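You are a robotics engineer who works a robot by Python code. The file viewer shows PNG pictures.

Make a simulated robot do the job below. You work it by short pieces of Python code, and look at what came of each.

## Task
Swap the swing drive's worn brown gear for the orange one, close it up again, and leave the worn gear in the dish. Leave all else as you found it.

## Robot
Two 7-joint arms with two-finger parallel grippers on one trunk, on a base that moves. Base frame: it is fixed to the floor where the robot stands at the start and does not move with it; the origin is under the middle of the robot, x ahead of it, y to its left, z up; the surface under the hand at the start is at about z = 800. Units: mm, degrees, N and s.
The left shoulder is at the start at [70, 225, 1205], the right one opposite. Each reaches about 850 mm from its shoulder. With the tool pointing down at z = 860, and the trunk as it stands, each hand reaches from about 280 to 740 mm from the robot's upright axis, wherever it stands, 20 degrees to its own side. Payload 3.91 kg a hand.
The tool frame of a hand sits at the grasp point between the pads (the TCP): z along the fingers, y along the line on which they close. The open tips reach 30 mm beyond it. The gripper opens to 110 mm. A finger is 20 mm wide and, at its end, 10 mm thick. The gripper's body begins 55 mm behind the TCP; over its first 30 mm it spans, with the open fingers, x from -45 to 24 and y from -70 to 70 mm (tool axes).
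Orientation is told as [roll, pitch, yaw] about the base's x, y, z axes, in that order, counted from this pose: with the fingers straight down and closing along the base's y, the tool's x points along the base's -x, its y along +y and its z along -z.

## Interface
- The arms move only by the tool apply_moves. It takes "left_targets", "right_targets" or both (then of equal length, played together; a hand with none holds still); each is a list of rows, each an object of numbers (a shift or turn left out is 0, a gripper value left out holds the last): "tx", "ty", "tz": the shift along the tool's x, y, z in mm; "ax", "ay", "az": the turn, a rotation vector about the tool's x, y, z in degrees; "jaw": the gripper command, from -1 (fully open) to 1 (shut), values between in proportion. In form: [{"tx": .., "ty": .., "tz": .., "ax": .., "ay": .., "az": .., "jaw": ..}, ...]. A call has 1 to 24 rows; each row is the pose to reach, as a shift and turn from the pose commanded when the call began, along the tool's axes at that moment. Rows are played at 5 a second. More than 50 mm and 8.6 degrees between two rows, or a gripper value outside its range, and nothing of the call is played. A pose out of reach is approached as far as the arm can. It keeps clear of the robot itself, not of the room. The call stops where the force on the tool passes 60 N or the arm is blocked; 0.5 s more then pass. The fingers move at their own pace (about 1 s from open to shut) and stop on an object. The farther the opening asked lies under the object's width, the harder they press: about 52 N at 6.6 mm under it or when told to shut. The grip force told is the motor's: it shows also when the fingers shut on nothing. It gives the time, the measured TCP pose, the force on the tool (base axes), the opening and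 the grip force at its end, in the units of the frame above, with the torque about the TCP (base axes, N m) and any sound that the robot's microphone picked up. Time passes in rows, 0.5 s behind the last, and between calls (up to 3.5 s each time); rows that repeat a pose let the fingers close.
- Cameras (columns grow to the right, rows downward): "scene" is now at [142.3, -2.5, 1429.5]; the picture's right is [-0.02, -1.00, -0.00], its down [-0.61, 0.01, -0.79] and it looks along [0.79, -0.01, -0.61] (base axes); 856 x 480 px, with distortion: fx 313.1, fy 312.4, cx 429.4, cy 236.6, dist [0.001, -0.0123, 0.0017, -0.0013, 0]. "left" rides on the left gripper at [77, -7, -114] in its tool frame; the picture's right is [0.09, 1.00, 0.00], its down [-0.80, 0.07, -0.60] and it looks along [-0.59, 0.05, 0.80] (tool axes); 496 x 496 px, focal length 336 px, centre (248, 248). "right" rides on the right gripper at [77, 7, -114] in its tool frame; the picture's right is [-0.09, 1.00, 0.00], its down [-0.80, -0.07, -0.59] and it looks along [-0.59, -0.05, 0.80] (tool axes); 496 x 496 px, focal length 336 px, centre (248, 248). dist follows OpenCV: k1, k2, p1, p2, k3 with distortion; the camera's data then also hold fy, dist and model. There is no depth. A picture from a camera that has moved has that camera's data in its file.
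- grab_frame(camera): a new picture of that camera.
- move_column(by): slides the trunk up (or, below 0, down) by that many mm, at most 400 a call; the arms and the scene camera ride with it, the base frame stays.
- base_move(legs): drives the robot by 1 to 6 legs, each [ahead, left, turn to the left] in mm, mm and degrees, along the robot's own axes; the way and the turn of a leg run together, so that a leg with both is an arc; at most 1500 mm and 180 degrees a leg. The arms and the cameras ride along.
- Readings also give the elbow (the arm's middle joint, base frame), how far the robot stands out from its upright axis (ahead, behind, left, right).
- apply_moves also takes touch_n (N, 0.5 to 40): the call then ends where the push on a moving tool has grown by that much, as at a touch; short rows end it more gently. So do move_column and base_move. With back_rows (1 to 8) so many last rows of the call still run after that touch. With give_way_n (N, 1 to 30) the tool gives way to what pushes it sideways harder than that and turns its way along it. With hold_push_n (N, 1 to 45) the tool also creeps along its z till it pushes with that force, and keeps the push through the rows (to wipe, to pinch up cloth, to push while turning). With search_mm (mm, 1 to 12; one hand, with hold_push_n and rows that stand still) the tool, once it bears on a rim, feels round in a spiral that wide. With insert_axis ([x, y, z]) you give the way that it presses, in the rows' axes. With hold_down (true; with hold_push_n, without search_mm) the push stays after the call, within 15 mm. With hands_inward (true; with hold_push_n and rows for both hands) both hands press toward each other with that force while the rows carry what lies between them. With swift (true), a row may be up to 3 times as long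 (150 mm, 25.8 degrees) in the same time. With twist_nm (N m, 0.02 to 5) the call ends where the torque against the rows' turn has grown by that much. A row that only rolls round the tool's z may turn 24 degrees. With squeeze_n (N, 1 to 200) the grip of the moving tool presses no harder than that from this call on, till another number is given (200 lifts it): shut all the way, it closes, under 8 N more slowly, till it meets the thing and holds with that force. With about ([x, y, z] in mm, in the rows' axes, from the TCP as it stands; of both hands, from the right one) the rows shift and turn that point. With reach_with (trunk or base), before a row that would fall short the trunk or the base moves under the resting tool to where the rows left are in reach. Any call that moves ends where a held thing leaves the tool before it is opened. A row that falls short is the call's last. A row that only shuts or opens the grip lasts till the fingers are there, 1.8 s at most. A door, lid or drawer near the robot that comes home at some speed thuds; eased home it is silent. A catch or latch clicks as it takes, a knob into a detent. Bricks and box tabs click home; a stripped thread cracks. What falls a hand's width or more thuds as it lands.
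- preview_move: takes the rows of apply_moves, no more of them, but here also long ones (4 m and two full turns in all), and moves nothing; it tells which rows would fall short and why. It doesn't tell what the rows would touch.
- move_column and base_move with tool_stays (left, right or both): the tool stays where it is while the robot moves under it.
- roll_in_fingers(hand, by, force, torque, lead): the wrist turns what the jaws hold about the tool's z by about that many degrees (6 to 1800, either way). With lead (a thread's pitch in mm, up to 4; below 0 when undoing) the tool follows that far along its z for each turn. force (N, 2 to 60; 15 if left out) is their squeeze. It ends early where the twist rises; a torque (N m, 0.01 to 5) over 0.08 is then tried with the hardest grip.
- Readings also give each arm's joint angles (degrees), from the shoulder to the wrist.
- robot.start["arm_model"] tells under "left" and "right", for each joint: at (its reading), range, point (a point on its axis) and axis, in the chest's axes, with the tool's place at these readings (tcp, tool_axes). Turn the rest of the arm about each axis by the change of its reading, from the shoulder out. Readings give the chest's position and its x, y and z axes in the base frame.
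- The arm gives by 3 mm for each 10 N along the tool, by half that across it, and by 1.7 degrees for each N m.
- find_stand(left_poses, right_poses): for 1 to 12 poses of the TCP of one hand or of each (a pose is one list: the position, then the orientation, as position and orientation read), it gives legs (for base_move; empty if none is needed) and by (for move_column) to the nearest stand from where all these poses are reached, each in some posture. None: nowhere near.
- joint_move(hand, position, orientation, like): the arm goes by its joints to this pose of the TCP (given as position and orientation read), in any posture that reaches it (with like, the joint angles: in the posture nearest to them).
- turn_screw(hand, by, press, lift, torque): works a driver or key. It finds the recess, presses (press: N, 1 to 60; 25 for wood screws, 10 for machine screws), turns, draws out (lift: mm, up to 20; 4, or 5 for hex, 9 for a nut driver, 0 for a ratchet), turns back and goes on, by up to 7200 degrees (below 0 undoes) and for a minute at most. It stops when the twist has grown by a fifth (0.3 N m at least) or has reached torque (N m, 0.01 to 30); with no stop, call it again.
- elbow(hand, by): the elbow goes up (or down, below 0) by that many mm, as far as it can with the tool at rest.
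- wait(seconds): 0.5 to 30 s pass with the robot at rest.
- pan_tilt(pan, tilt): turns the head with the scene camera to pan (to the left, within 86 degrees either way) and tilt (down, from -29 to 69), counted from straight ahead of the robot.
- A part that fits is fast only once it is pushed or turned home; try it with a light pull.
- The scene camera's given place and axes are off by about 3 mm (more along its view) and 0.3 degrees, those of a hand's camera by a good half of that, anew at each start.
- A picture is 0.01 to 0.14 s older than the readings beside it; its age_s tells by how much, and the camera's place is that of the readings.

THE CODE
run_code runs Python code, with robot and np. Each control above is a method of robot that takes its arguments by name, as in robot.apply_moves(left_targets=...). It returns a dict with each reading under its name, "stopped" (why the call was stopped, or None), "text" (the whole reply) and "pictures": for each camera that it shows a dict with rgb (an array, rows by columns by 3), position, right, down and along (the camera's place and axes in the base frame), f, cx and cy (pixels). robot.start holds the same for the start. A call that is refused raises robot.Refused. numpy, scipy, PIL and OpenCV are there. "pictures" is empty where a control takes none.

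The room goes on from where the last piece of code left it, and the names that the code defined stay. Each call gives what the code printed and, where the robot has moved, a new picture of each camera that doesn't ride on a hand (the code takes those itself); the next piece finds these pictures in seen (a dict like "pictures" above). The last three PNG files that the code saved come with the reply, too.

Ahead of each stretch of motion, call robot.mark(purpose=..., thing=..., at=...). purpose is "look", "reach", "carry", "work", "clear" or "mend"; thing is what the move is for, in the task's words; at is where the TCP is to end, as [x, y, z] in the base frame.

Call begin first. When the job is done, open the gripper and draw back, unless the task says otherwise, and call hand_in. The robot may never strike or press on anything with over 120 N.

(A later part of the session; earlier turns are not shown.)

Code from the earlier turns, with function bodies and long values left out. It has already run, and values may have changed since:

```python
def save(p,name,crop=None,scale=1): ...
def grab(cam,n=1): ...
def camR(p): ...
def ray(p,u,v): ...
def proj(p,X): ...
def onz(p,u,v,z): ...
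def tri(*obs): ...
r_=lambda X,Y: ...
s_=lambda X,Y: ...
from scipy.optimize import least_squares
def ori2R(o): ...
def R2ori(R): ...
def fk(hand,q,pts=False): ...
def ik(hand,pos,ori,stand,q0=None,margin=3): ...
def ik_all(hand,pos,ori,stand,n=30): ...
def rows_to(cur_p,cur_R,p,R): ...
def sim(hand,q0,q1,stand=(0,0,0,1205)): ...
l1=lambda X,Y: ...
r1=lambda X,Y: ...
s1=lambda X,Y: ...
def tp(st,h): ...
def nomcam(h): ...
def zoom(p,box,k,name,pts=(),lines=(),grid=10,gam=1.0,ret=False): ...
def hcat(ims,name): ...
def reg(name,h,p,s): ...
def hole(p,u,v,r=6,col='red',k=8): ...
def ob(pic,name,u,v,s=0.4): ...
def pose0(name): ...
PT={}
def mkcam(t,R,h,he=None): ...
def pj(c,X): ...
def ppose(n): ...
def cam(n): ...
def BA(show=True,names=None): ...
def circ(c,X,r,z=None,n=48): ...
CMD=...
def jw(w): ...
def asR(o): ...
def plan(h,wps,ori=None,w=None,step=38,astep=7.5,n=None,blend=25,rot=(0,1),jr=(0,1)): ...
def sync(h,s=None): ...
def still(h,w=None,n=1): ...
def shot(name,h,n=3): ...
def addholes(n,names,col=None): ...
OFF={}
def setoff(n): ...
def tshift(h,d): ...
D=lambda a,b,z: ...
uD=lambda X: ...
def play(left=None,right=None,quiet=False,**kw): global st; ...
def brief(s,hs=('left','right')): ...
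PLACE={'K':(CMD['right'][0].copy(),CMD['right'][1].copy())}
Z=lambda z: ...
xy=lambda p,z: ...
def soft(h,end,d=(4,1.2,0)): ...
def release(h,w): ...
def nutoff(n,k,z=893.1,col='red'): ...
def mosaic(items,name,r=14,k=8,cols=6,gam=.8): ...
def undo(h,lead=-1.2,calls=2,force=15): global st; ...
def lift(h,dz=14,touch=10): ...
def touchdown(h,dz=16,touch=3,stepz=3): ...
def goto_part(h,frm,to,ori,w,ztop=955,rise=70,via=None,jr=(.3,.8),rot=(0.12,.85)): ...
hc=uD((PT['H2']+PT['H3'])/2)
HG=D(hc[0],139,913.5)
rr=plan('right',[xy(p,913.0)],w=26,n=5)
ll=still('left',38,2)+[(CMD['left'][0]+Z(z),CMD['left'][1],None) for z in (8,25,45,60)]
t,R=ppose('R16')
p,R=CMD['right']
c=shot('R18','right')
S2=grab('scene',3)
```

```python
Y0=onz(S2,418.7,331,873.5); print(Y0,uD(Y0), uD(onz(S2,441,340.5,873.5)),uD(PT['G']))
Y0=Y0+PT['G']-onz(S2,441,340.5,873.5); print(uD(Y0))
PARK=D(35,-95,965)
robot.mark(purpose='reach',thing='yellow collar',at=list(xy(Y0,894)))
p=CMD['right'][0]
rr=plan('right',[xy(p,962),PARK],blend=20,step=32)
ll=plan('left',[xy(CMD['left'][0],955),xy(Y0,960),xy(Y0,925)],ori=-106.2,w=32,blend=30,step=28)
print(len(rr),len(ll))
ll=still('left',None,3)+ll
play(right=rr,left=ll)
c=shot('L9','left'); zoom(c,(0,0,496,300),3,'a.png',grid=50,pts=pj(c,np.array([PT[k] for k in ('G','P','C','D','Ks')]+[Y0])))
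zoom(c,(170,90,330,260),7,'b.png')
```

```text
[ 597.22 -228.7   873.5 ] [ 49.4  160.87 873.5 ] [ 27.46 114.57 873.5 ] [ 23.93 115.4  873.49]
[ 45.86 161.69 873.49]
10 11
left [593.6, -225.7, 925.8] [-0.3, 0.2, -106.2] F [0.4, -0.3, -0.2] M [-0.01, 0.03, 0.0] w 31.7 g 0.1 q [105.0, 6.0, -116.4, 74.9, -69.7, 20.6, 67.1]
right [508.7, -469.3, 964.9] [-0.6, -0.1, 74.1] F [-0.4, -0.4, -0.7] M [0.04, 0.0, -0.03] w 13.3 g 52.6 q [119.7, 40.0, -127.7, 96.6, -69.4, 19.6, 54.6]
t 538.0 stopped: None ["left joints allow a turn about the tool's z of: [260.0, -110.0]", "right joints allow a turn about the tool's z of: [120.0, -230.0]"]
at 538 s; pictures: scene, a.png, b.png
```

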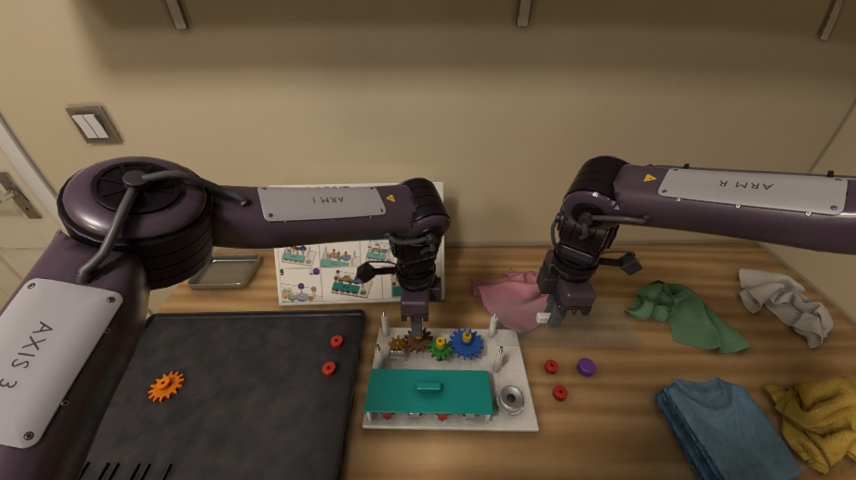

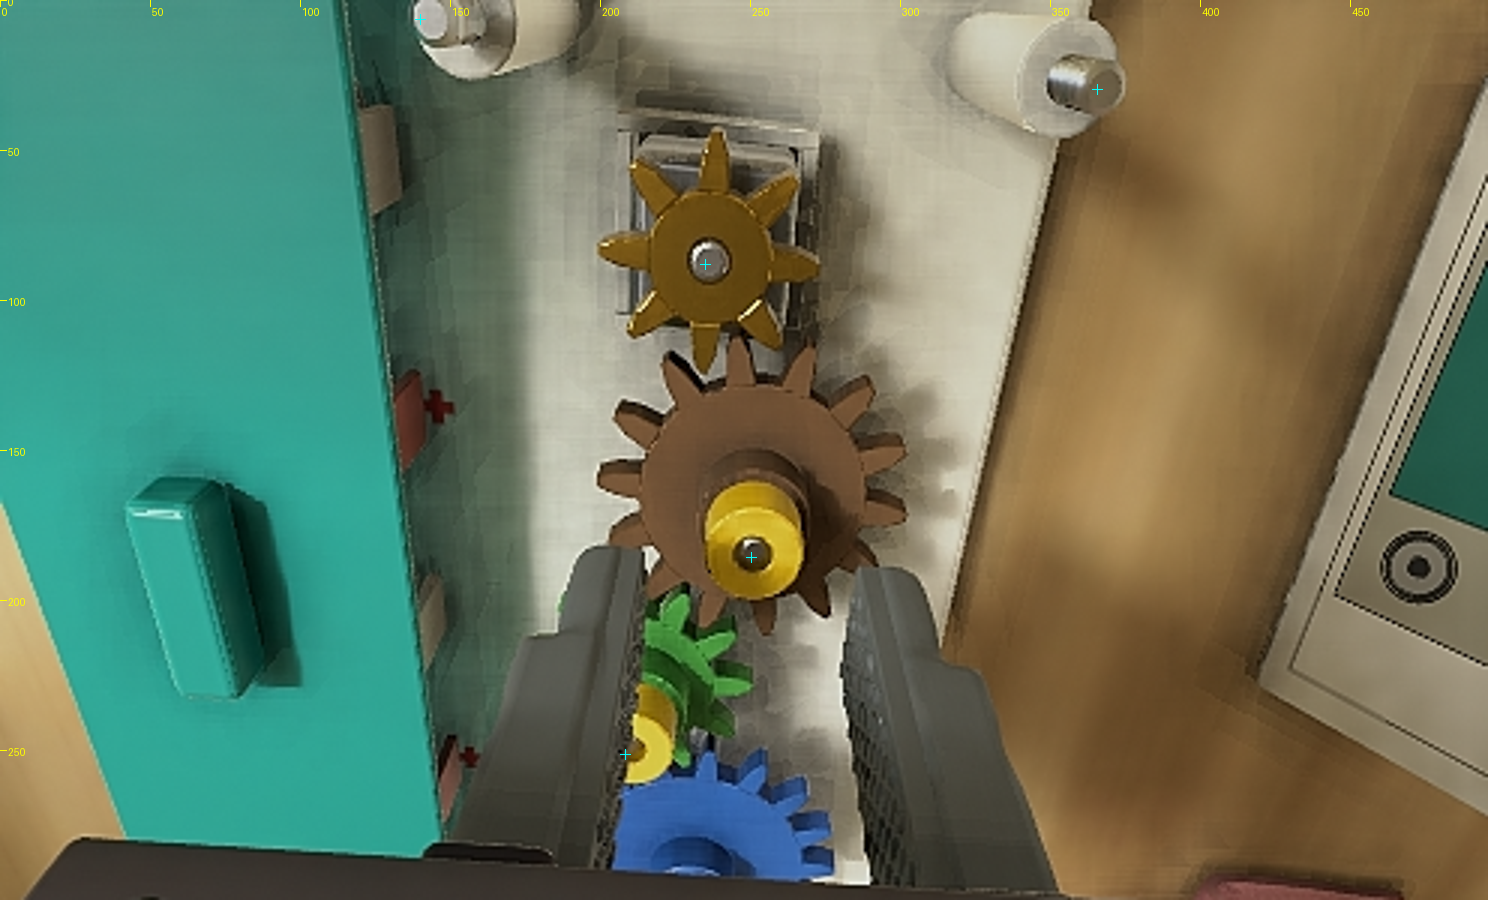

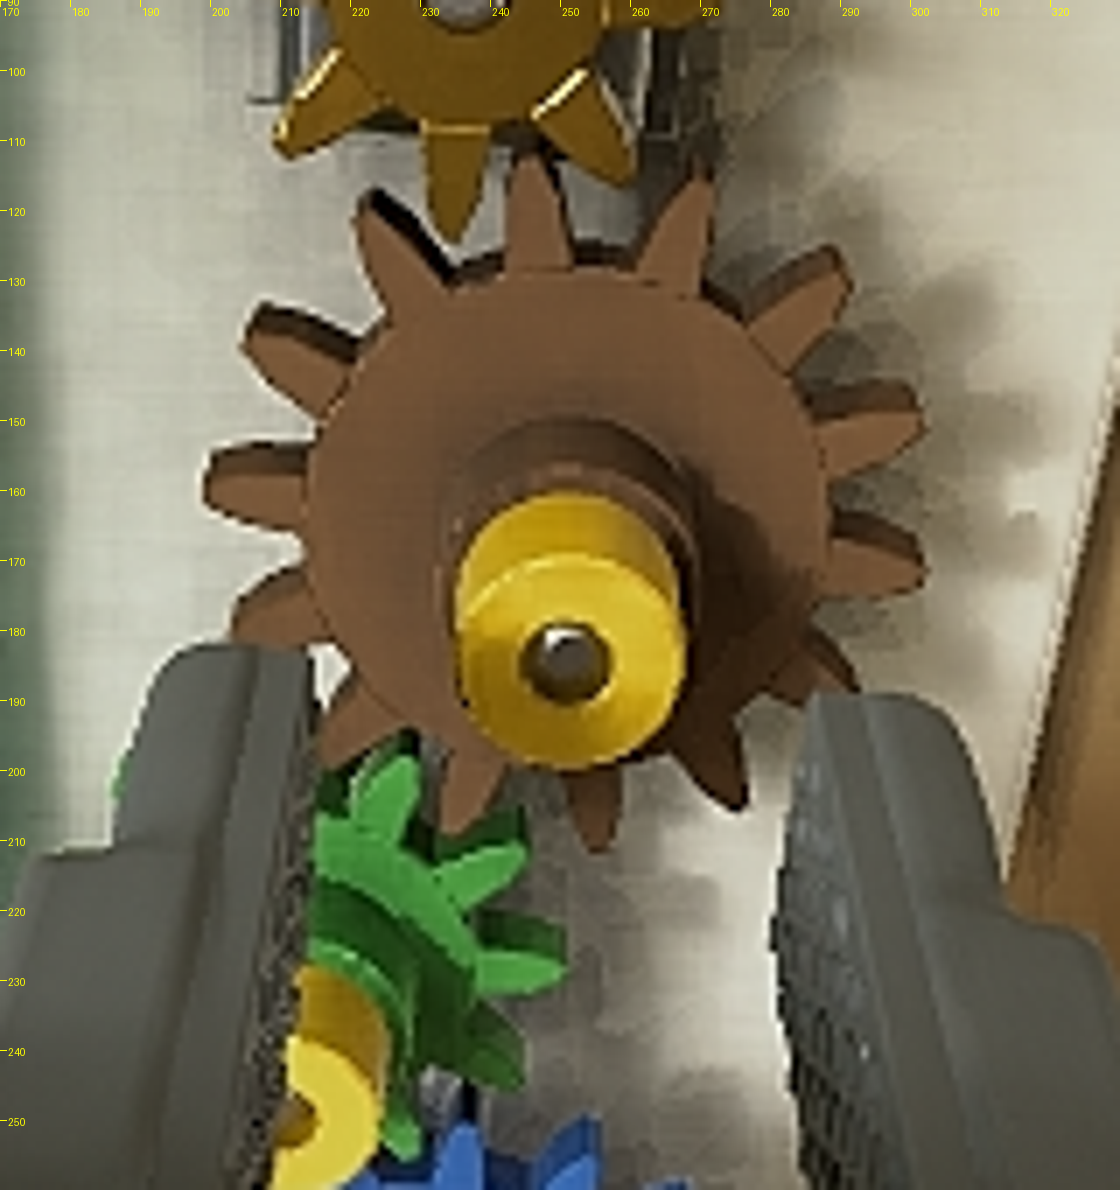

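```python
c=cam('L9'); q,rr=hole(c,250.8,184.5,10,'yellow'); print(q,rr)
ob('L9','P',236.3,87,.5); ob('L9','C',143.2,7.2,.8); ob('L9','D',367.8,28.6,.8); ob('L8','P',218,63,.6); ob('L8','C',321.5,7.5,.8)
BA(names=['C','D','G','P']); setoff('L9'); c=cam('L9')
Y=onz(c,*q,PT['G'][2]); PT['Y']=Y; print(Y,uD(Y))
tips=np.array([(245.3,111.8),(270.5,115.5),(291,129),(301.5,149.5),(302,171.5),(275,205),(255,211.5),(234.5,209.5),(199,160),(205,138.5),(221.3,120)])
def fitgear(c,tips,z,N=14):
    W=np.array([onz(c,*t,z) for t in tips])[:,:2]
    r=least_squares(lambda x:np.linalg.norm(W-x[:2],axis=1)-x[2],np.r_[W.mean(0),32]); a=np.arctan2(*(W-r.x[:2]).T[::-1])
    m=np.exp(1j*N*a).mean(); return r.x,np.degrees(np.angle(m))/N,abs(m)
for z in (846,848,850): print(z,fitgear(c,tips,z))
zoom(c,(190,100,310,220),10,'b.png',lines=[circ(c,Y,9,873.5),circ(c,Y,9,861),circ(c,Y,11,860),circ(c,Y,11,848),circ(c,Y,32,848),circ(c,Y,32,842)])
```

```text
(np.float64(250.7565237878591), np.float64(185.02649324060835)) 6.185615817175034
cost 54.8 HE {'left': array([1.11, 0.58, 0.94, 0.27, 0.16, 0.13]), 'right': array([-1.42, -0.22,  0.49,  0.12,  0.18,  0.19])} [  9.55  24.    17.    30.   -58.    -0.15]
C [ 571.31 -141.95  893.88]
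D [ 649.38 -164.5   894.07]
G [ 560.23 -265.19  873.45]
P [ 594.86 -182.02  848.37]
res ('R1', 'tnr', 390.7, 70.7, 0.8) [1.7  0.38]
res ('R2', 'H3', 235.3, 258.2, 0.8) [-2.03  0.26]
L1 [ 0.13 -0.4   0.14 -0.04 -0.02 -0.04]
L2 [-0.33 -0.22  0.06 -0.05  0.06  0.  ]
L3 [ 0.04 -0.16  0.1   0.    0.02  0.  ]
L4 [-0.06  0.19 -0.07  0.01  0.01  0.01]
L5 [ 0.47  0.4  -0.05  0.03 -0.02  0.01]
L8 [-1.52 -0.48 -0.06 -0.02  0.03  0.03]
L9 [-0.36 -0.01  0.21 -0.    0.   -0.02]
R0 [-0.03 -0.09  0.11 -0.01 -0.02 -0.01]
R1 [-0.03  0.33 -0.21  0.02  0.05 -0.02]
R10 [ 0.6   0.67 -0.2   0.03 -0.04 -0.02]
R13 [ 0.67 -0.24 -0.11 -0.01  0.    0.02]
R14 [ 0.69  0.39 -0.01  0.01 -0.02 -0.04]
R15 [ 0.21  0.02  0.07  0.01 -0.02 -0.01]
R2 [ 0.08 -0.23  0.15 -0.02 -0.03  0.01]
R3 [ 0.16 -1.    0.06 -0.01  0.01 -0.01]
R4 [-0.54  0.15 -0.11  0.01 -0.    0.01]
R8 [-0.31 -0.12 -0.01 -0.03  0.    0.02]
R9 [-0.33  0.72 -0.07  0.02  0.01 -0.01]
true-cmd [-0.73  1.89  2.07] ori [  -0.23    0.1  -106.21] [   0.     0.  -106.2]
[ 593.82 -226.52  873.45] [ 45.53 162.02 873.45]
846 (array([ 593.68, -227.05,   31.57]), np.float64(7.460588663352472), np.float64(0.9938528990304533))
848 (array([ 593.84, -226.24,   31.24]), np.float64(7.460588663368677), np.float64(0.993852899030634))
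850 (array([ 594.  , -225.44,   30.92]), np.float64(7.460588663357977), np.float64(0.9938528990307234))
at 538 s; pictures: b.png
```

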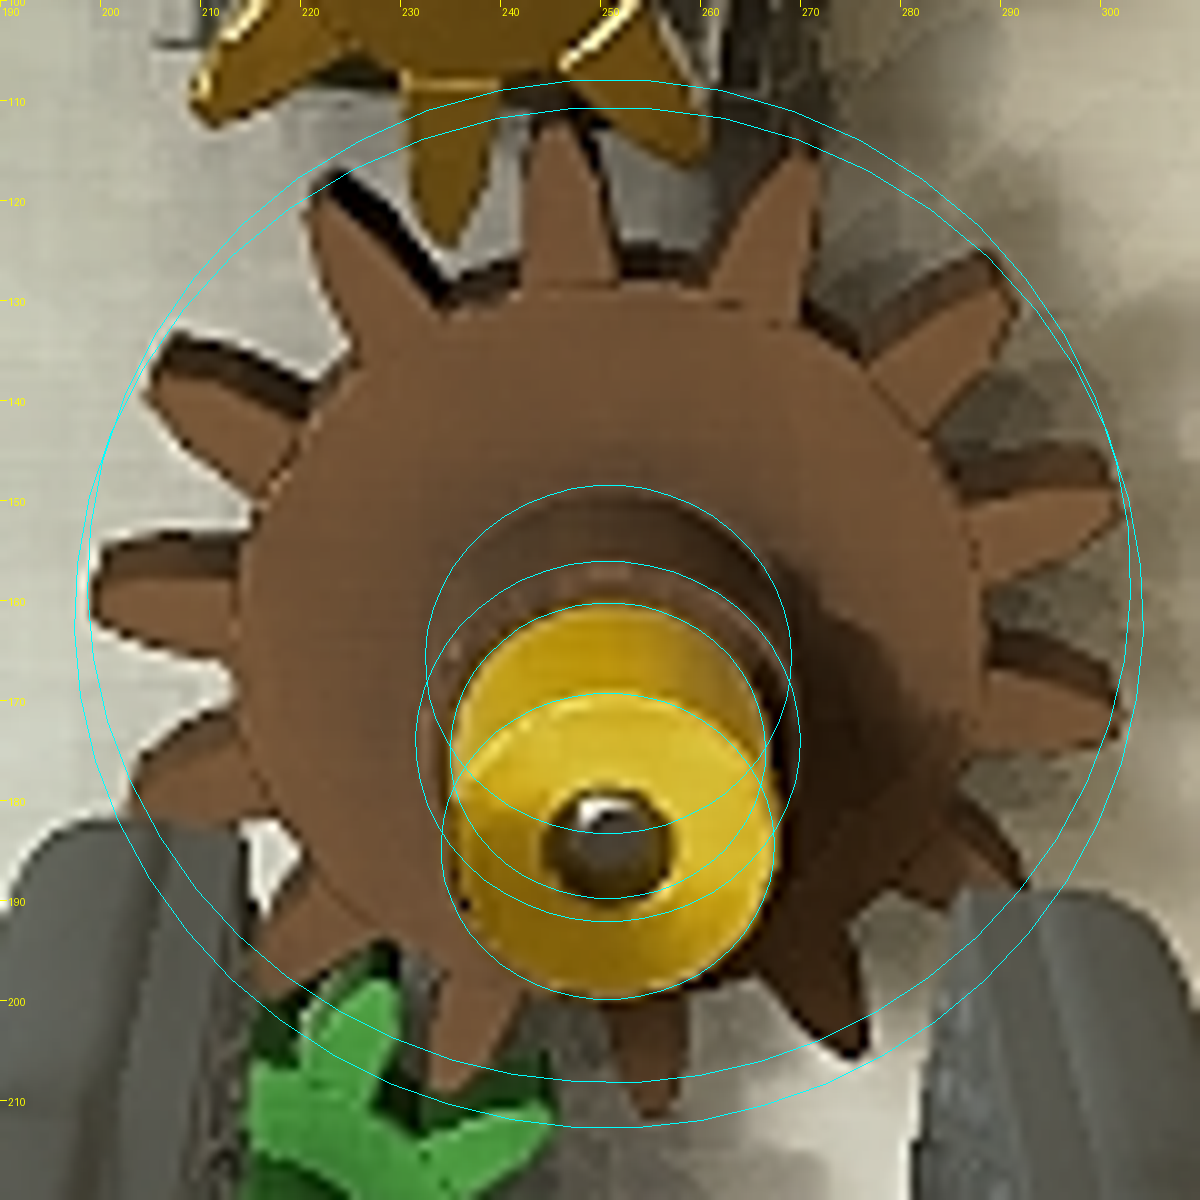

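```python
PHASE=7.46
def axoff(n,X,q):
    """offset in tool axes of a point seen at pixel q, of known height"""
    c=cam(n); t,R=ppose(n); W=onz(c,*q,X); o=R.T@(W-t); print(n,'pix',np.round(q,2),'world',W,'tool',o); return o
tg=xy(Y-0.7*OFF['left'],892.8)
play(left=plan('left',[tg],w=28,step=12))
c=shot('L10','left'); u,v=pj(c,Y); q,rr=hole(c,u,v,11,'yellow'); q,rr=hole(c,*q,11,'yellow'); o=axoff('L10',Y[2],q)
zoom(c,(170,120,330,270),7,'b.png',pts=[q,pj(c,PT['P'])])
```

```text
left [594.6, -225.7, 894.0] [0.1, -0.2, -106.4] F [0.8, 0.1, 0.3] M [0.01, -0.01, 0.02] w 28.9 g 0.0 q [101.3, 5.4, -117.7, 73.2, -67.2, 18.0, 66.7]
t 539.3 stopped: None ["left joints allow a turn about the tool's z of: [260.0, -110.0]"]
L10 pix [247.02 215.77] world [ 593.78 -226.67  873.45] tool [-1.42 -0.69 21.08]
at 539 s; pictures: scene, b.png
```

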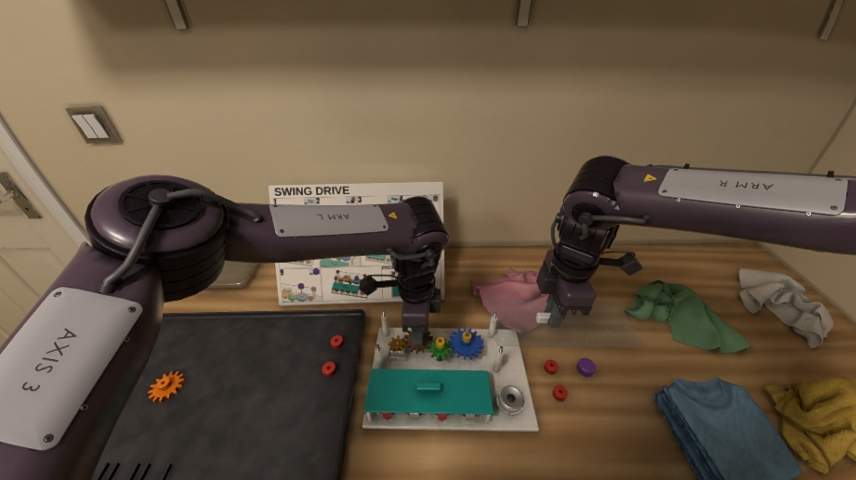

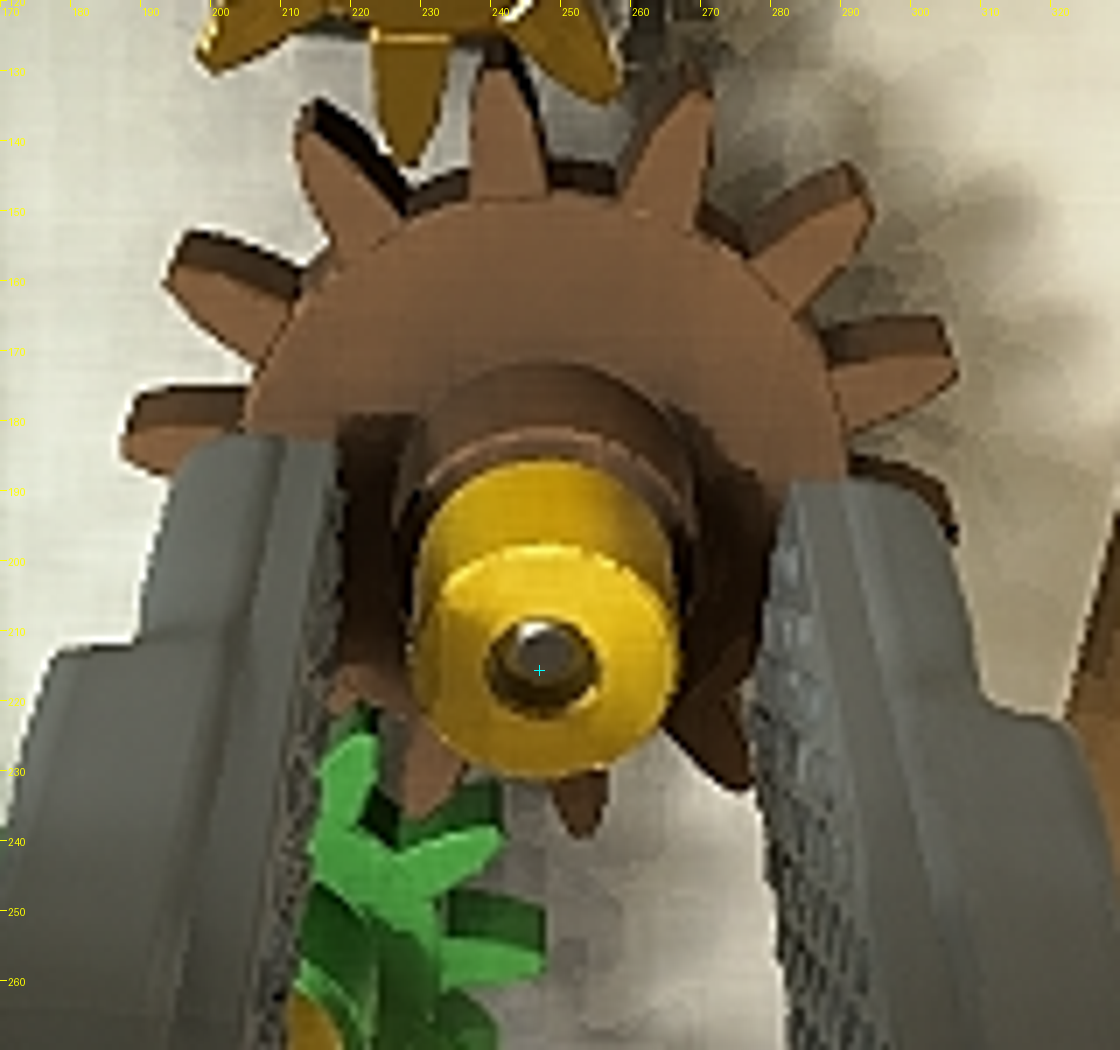

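```python
p=tshift('left',[-1.3,-0.6,0.7]); R=CMD['left'][1]
play(left=[(p,R,jw(24)),(p,R,1.0)],squeeze_n=35)
GY=(p.copy(),R.copy()); c=shot('L11','left')
robot.mark(purpose='work',thing='yellow collar',at=list(p+Z(18)))
play(left=[(p+Z(z),R,None) for z in (2,4,7,10,14,18)],touch_n=16)
c=shot('L12','left')
hcat([zoom(cam(n),(170,100,330,270),5,None,ret=True) for n in ('L11','L12')],'b.png')
```

```text
left [593.8, -228.8, 892.7] [0.5, 0.1, -106.4] F [0.3, -0.9, 0.3] M [0.01, -0.01, -0.01] w 17.2 g 31.0 q [102.0, 4.9, -118.7, 74.0, -66.2, 18.2, 67.9]
t 540.9 stopped: None ["left joints allow a turn about the tool's z of: [260.0, -110.0]"]
left [591.7, -228.0, 910.6] [0.4, 0.2, -106.5] F [-0.4, -0.4, -0.7] M [0.0, 0.0, 0.01] w 17.2 g 30.4 q [103.8, 5.2, -117.6, 74.6, -67.9, 19.5, 67.8]
t 542.5 stopped: None ["left joints allow a turn about the tool's z of: [260.0, -110.0]"]
at 543 s; pictures: scene, b.png
```

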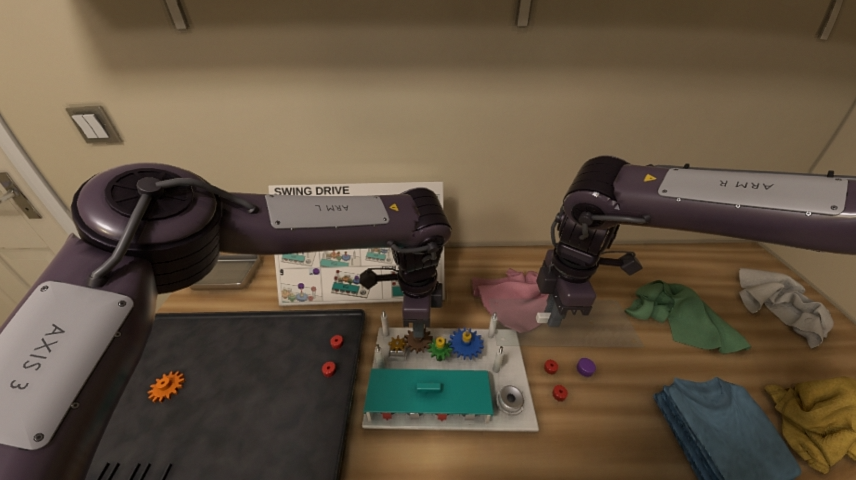

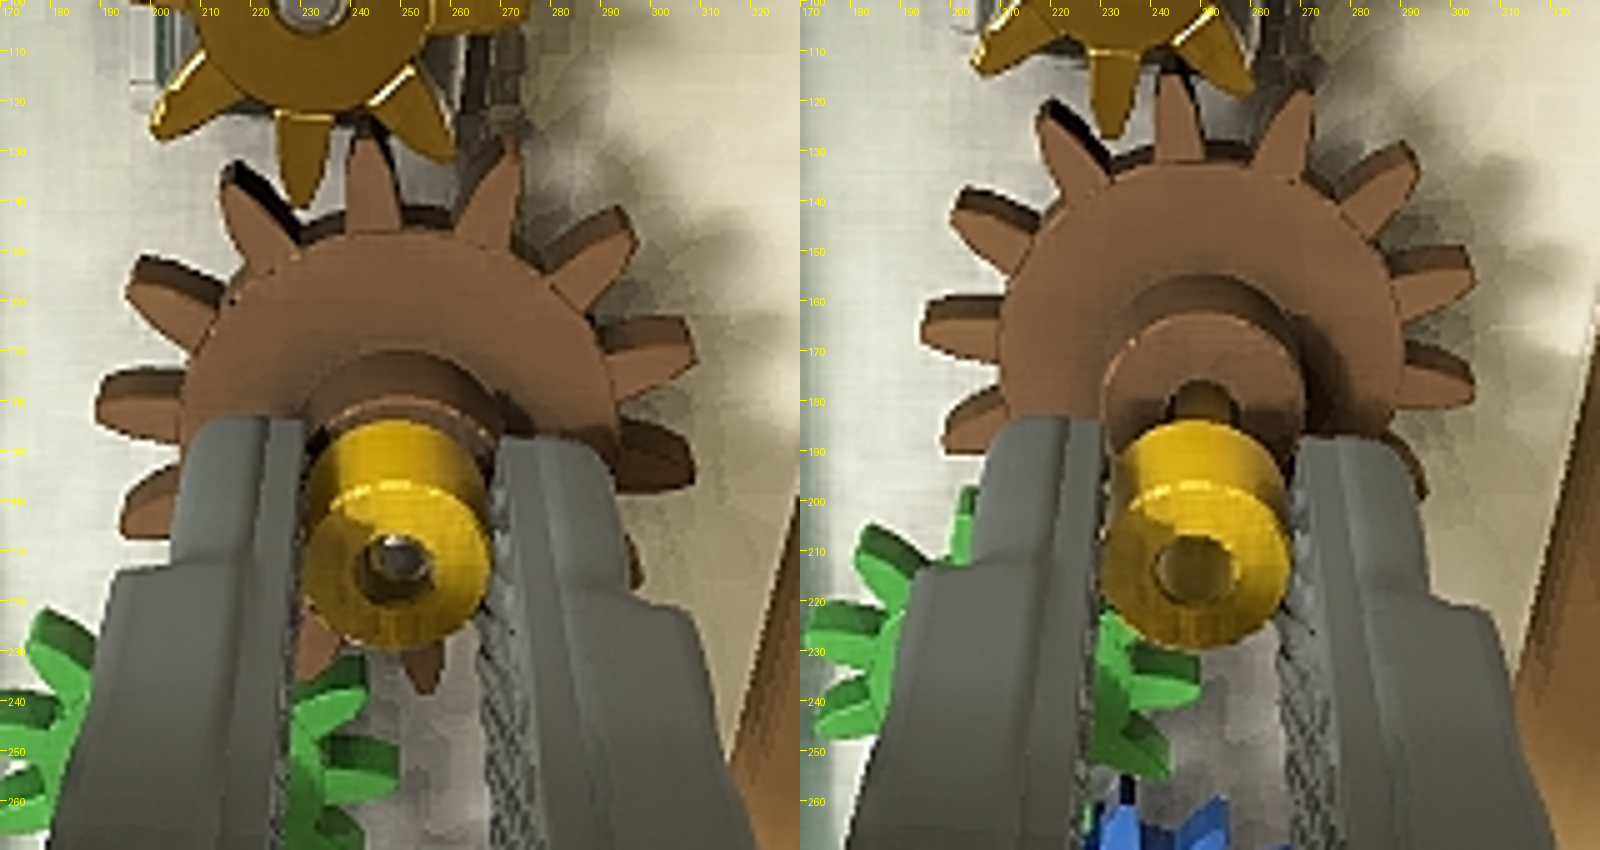

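```python
SPY=D(28,388,0)
robot.mark(purpose='carry',thing='yellow collar',at=list(xy(SPY,837)))
p=CMD['left'][0]
play(left=plan('left',[xy(p,955),xy(SPY,945),xy(SPY,847)],blend=40))
touchdown('left',18)
PLACE['Y']=(CMD['left'][0].copy(),CMD['left'][1].copy())
c=shot('L13','left'); zoom(c,(0,0,496,300),3,'a.png',grid=50)
```

```text
left [640.0, -4.5, 848.0] [-0.1, 0.1, -106.4] F [0.4, -0.5, 1.1] M [-0.03, 0.0, 0.01] w 17.2 g 30.6 q [101.4, 37.5, -125.4, 86.7, -62.0, 10.4, 46.9]
t 545.7 stopped: None ["left joints allow a turn about the tool's z of: [230.0, -130.0]"]
left [639.0, -4.4, 834.8] [-0.2, 0.1, -106.4] F [0.7, 0.3, 0.1] M [-0.01, -0.03, 0.0] w 17.2 g 30.2 q [99.6, 37.1, -125.5, 85.7, -60.8, 9.6, 46.6]
t 547.5 stopped: stopped in row 6 (left hand): the force on the tool changed by as much as was asked; the commanded pose now lies on the row's line, as far along as the tool got ["left joints allow a turn about the tool's z of: [230.0, -130.0]"]
at 547 s; pictures: scene, a.png
```

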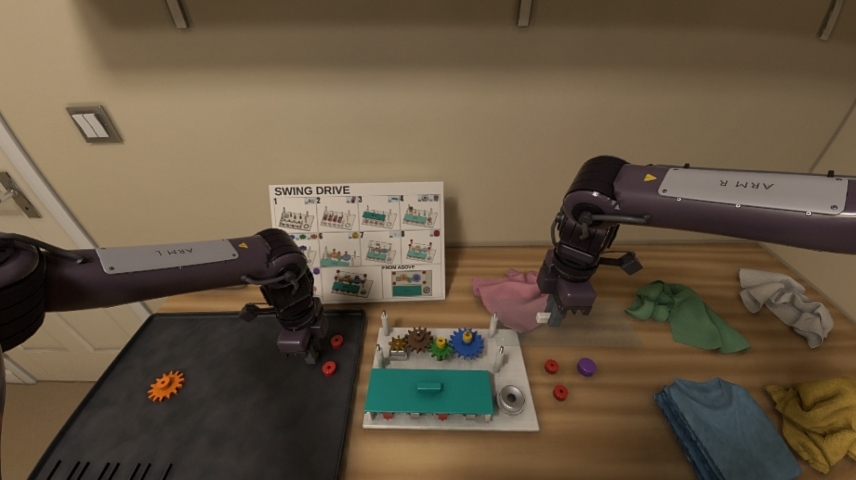

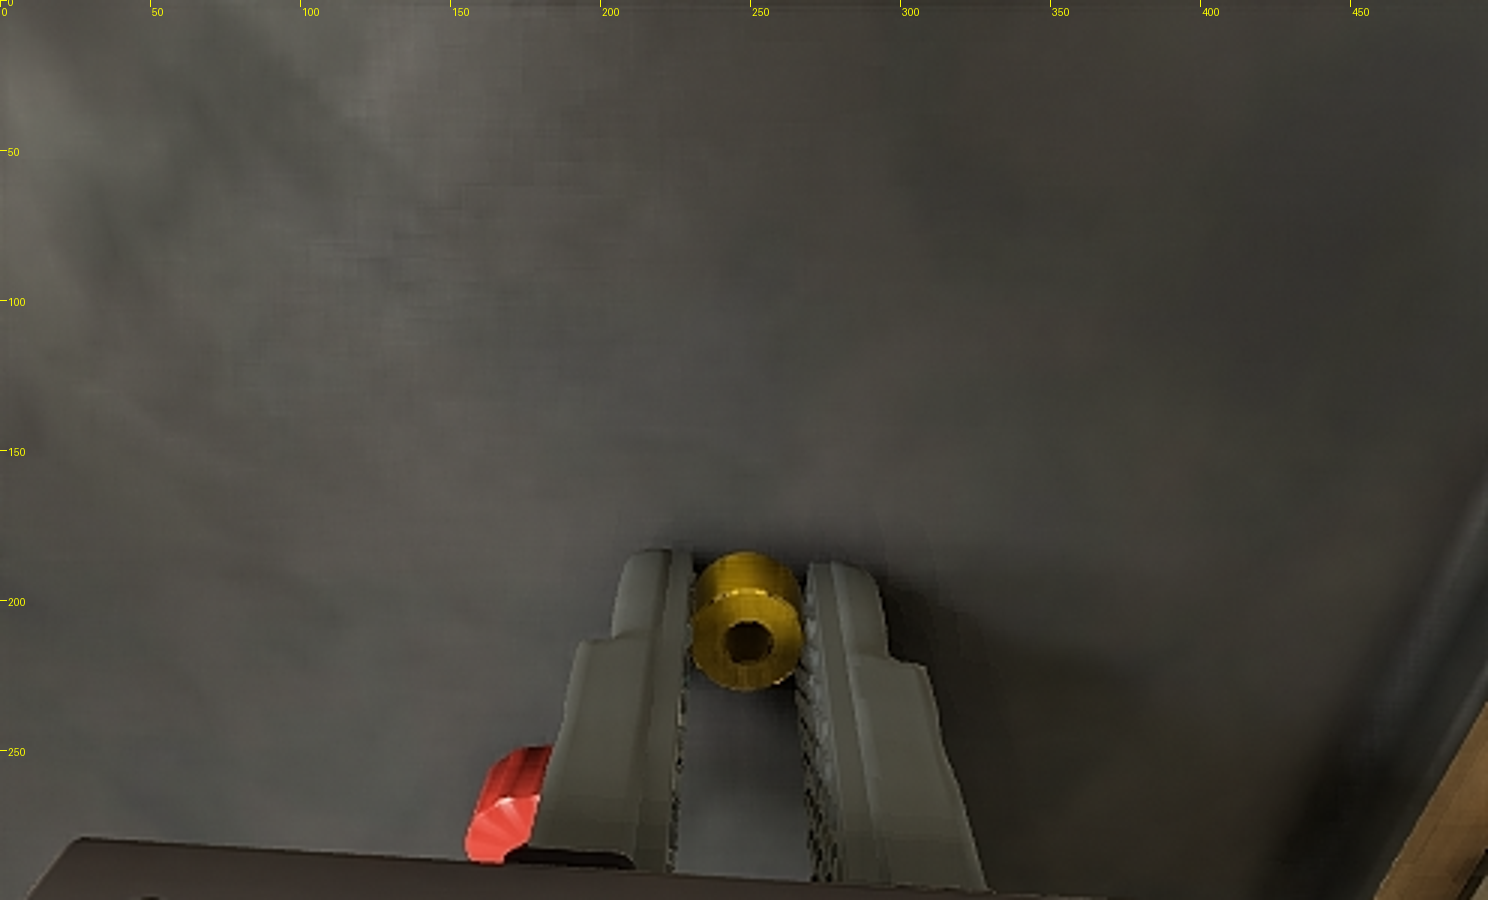

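```python
robot.mark(purpose='clear',thing='yellow collar',at=list(xy(SPY,880)))
play(left=still('left',32),quiet=True)
robot.mark(purpose='reach',thing='worn brown gear',at=list(xy(Y,880.5)))
tg=xy(GY[0],879.8)
rows=plan('left',[xy(SPY,935),xy(tg,955),xy(tg,900)],w=34,blend=40)+[(xy(tg,z),GY[1],None) for z in (891,884,881,879.8)]
play(left=rows)
c=shot('L14','left')
zoom(c,(170,120,330,280),7,'b.png',lines=[circ(c,Y,11,860),circ(c,Y,11,848),circ(c,Y,3,871),circ(c,Y,31.2,848)])
```

```text
left [592.5, -229.1, 879.1] [0.0, 0.1, -106.2] F [-0.6, -0.6, 1.7] M [-0.01, 0.03, 0.01] w 34.0 g 0.1 q [99.9, 4.4, -118.4, 72.2, -66.2, 17.4, 67.0]
t 552.1 stopped: None ["left joints allow a turn about the tool's z of: [260.0, -110.0]"]
at 552 s; pictures: scene, b.png
```

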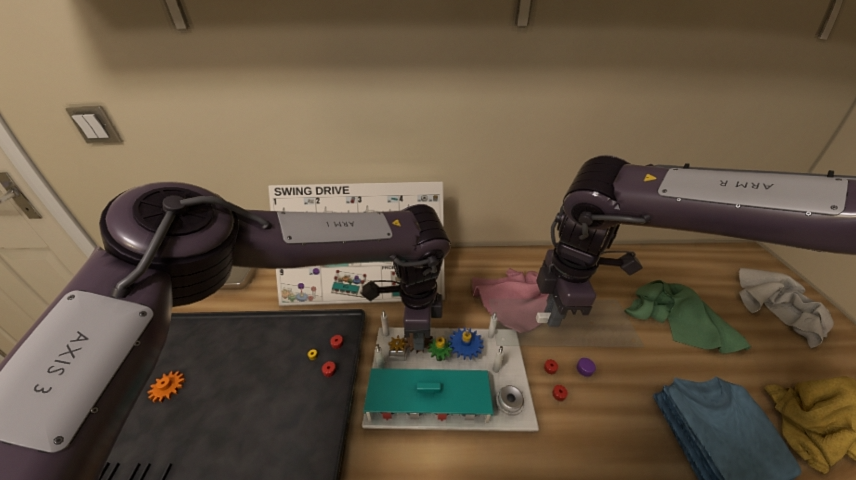

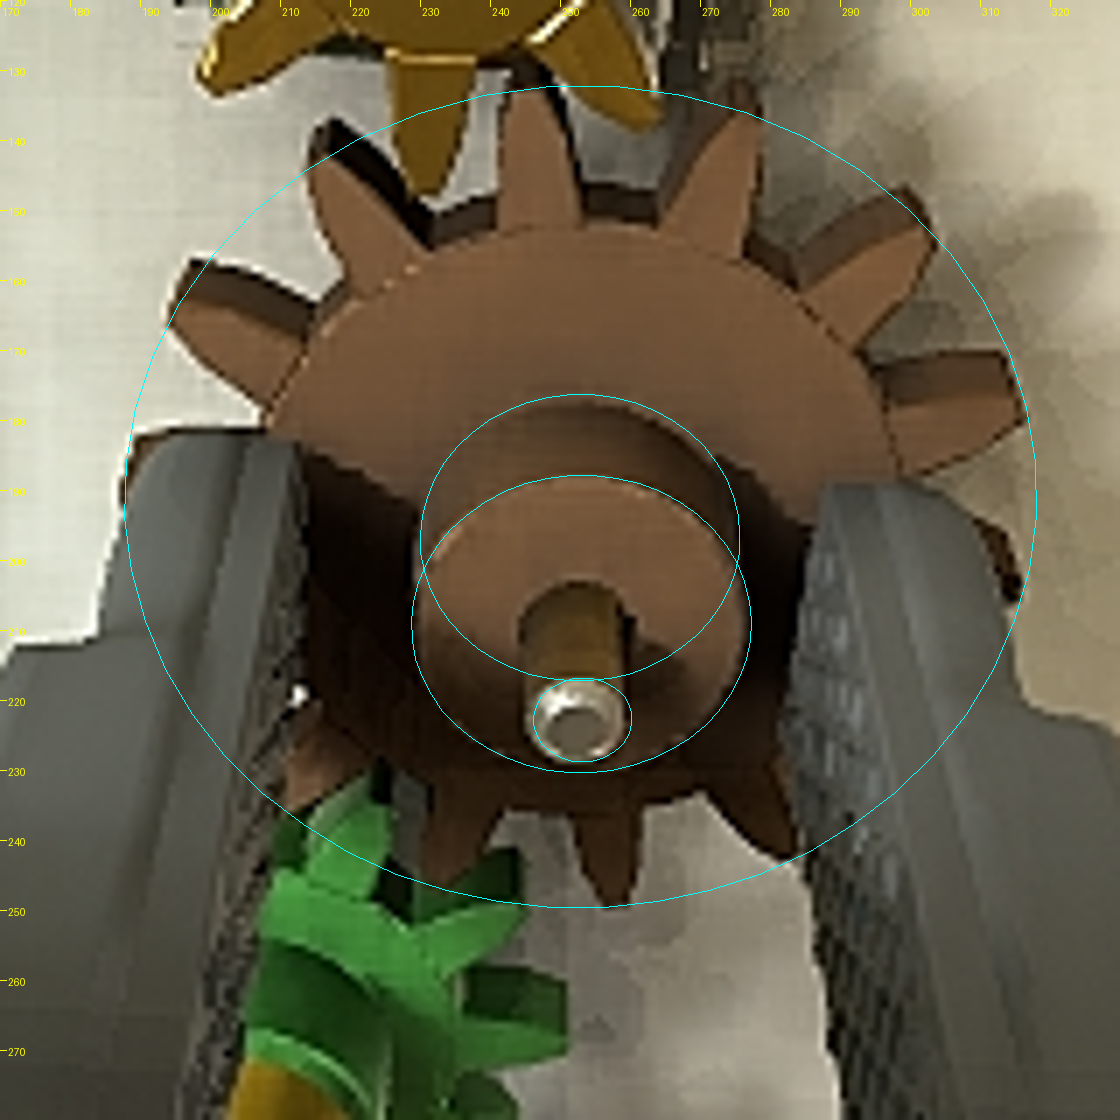

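```python
o=axoff('L14',860,(252.6,209.5))
p=tshift('left',[o[0]*.85,o[1]*.85,-1.2]); R=CMD['left'][1]
play(left=[(p,R,jw(28)),(p,R,1.0)],squeeze_n=35)
GG=(p.copy(),R.copy()); c=shot('L15','left')
robot.mark(purpose='work',thing='worn brown gear',at=list(p+Z(38)))
play(left=[(p+Z(z),R,None) for z in (2,5,9,13,18,23,28,33,38)],touch_n=12)
c=shot('L16','left')
hcat([zoom(cam(n),(170,70,330,280),5,None,ret=True) for n in ('L15','L16')],'b.png')
```

```text
L14 pix [252.6 209.5] world [ 593.68 -226.19  860.  ] tool [ 2.68  1.51 20.05]
left [594.6, -225.8, 879.8] [-0.1, 0.0, -106.5] F [-1.6, 0.3, 1.1] M [0.02, 0.08, -0.05] w 20.4 g 31.0 q [99.9, 4.9, -118.5, 72.2, -66.2, 17.6, 66.3]
t 553.3 stopped: None ["left joints allow a turn about the tool's z of: [260.0, -110.0]"]
left [594.6, -225.3, 917.8] [0.0, -0.1, -106.5] F [0.3, 1.2, -1.3] M [0.01, -0.02, -0.03] w 20.4 g 30.8 q [104.6, 5.8, -117.3, 74.6, -68.5, 20.5, 67.1]
t 555.5 stopped: None ["left joints allow a turn about the tool's z of: [260.0, -110.0]"]
at 556 s; pictures: scene, b.png
```

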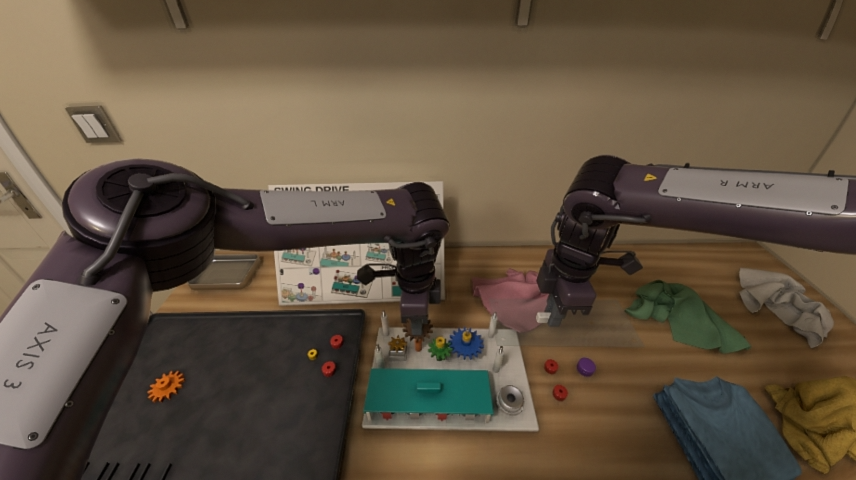

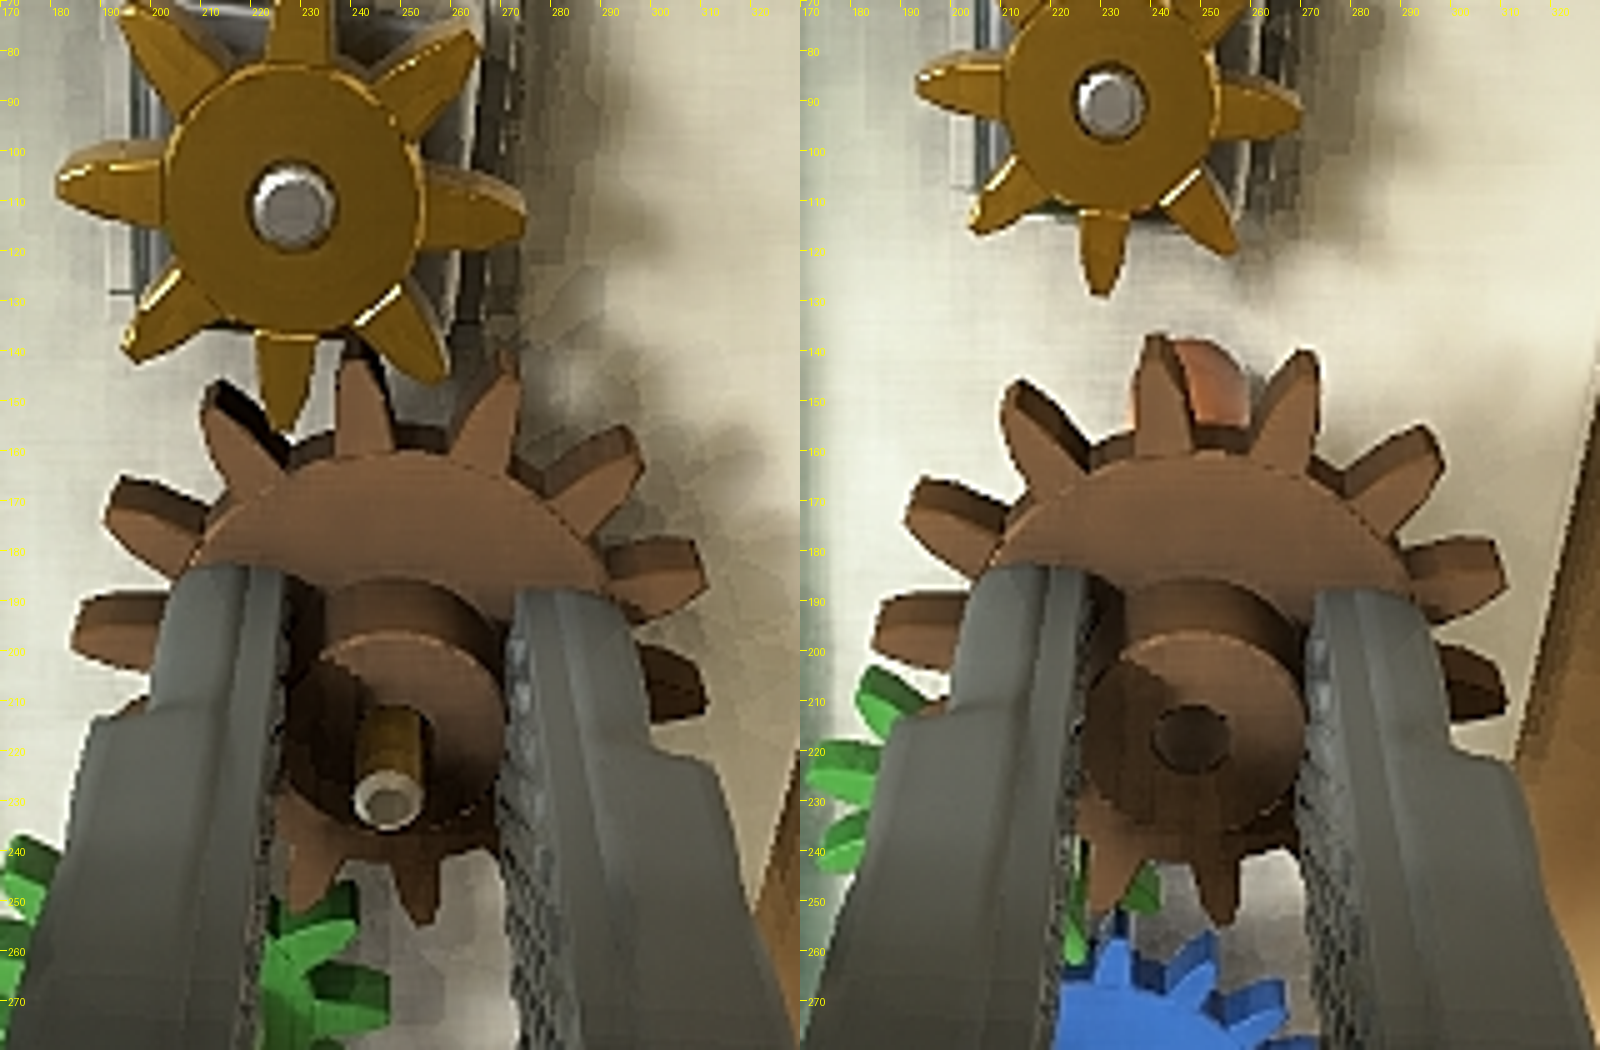

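```python
SPG=D(35,575,0); OR=np.array([649.8,281.5,824.]); print(uD(OR))
robot.mark(purpose='carry',thing='worn brown gear',at=list(xy(SPG,844)))
p=CMD['left'][0]
play(left=plan('left',[xy(p,965),xy(.45*p+.55*SPG,965),xy(SPG,915),xy(SPG,855)],blend=45,step=42))
touchdown('left',21)
PLACE['brown']=(CMD['left'][0].copy(),CMD['left'][1].copy())
c=shot('L17','left'); zoom(c,(0,0,496,300),3,'a.png',grid=50,pts=[pj(c,OR)])
```

```text
[-42.45 665.48 824.  ]
left [700.7, 172.9, 852.8] [-0.1, -0.1, -106.5] F [0.6, -0.9, 0.5] M [-0.01, 0.0, -0.02] w 20.4 g 31.2 q [100.3, 51.1, -126.4, 69.4, -65.1, 15.7, 17.5]
t 559.4 stopped: None ["left joints allow a turn about the tool's z of: [200.0, -160.0]"]
left [700.0, 172.6, 841.6] [-0.1, -0.1, -106.5] F [-0.2, -0.4, 0.9] M [-0.02, 0.03, -0.04] w 20.4 g 30.3 q [98.5, 50.6, -126.1, 68.4, -63.8, 15.5, 17.5]
t 561.1 stopped: stopped in row 6 (left hand): the force on the tool changed by as much as was asked; the commanded pose now lies on the row's line, as far along as the tool got ["left joints allow a turn about the tool's z of: [200.0, -160.0]"]
at 561 s; pictures: scene, a.png
```

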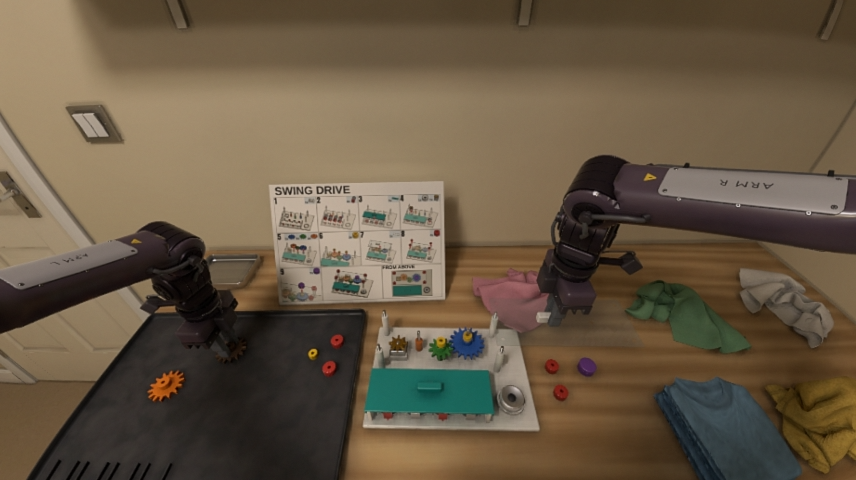

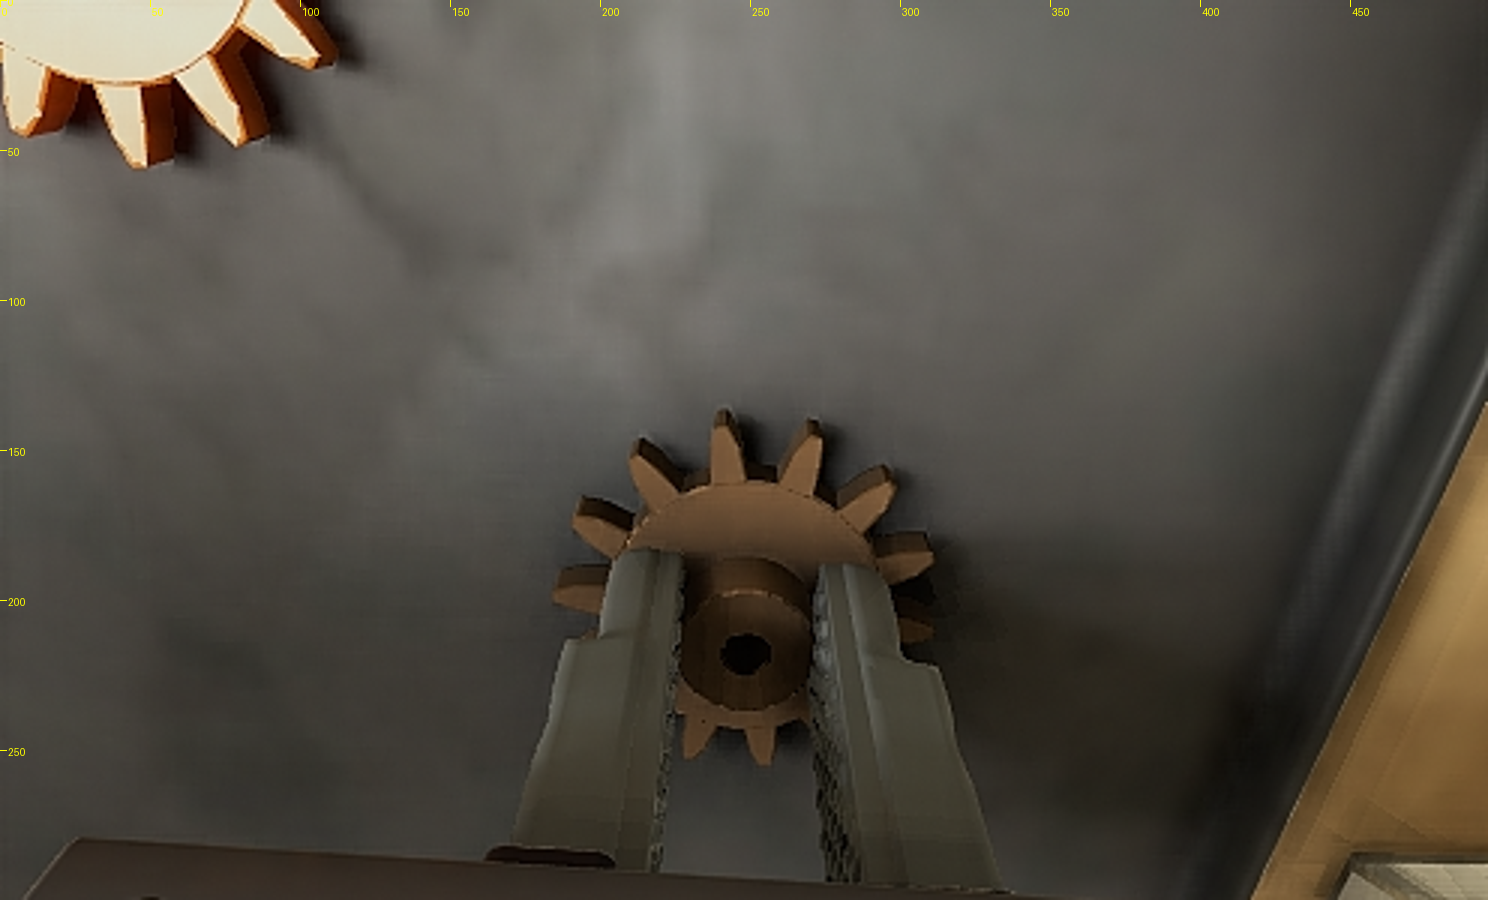

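```python
c=cam('L17'); f=fitgear(c,np.array([(109,21.3),(81,48),(46.7,55.5),(8.3,44.7)]),811.5); print(f)
def wrap(a,p=360/14): return (a+p/2)%p-p/2
dy=wrap(f[1]-PHASE); print(dy)
robot.mark(purpose='clear',thing='worn brown gear',at=list(xy(SPG,875)))
play(left=still('left',36),quiet=True)
robot.mark(purpose='reach',thing='orange gear',at=list(xy(OR,842)))
play(left=plan('left',[xy(SPG,890),xy(OR,895),xy(OR,875)],ori=-106.2+(dy if abs(f[0][2]-31.5)<4 else 0),w=36,blend=25,step=25,rot=(.2,.9)))
c=shot('L18','left'); zoom(c,(170,100,330,260),7,'b.png',lines=[circ(c,OR,31.2,811.5)])
```

```text
(array([646.33, 281.62,  33.23]), np.float64(-1.7393614859480333), np.float64(0.9086771243158974))
-9.199361485948033
left [650.3, 281.7, 875.1] [0.0, 0.0, -115.5] F [0.1, -0.2, -0.7] M [0.03, -0.01, 0.0] w 36.4 g 0.1 q [108.7, 68.8, -129.2, 75.8, -70.2, 11.6, -4.5]
t 564.1 stopped: None ["left joints allow a turn about the tool's z of: [170.0, -180.0]"]
at 564 s; pictures: scene, b.png
```

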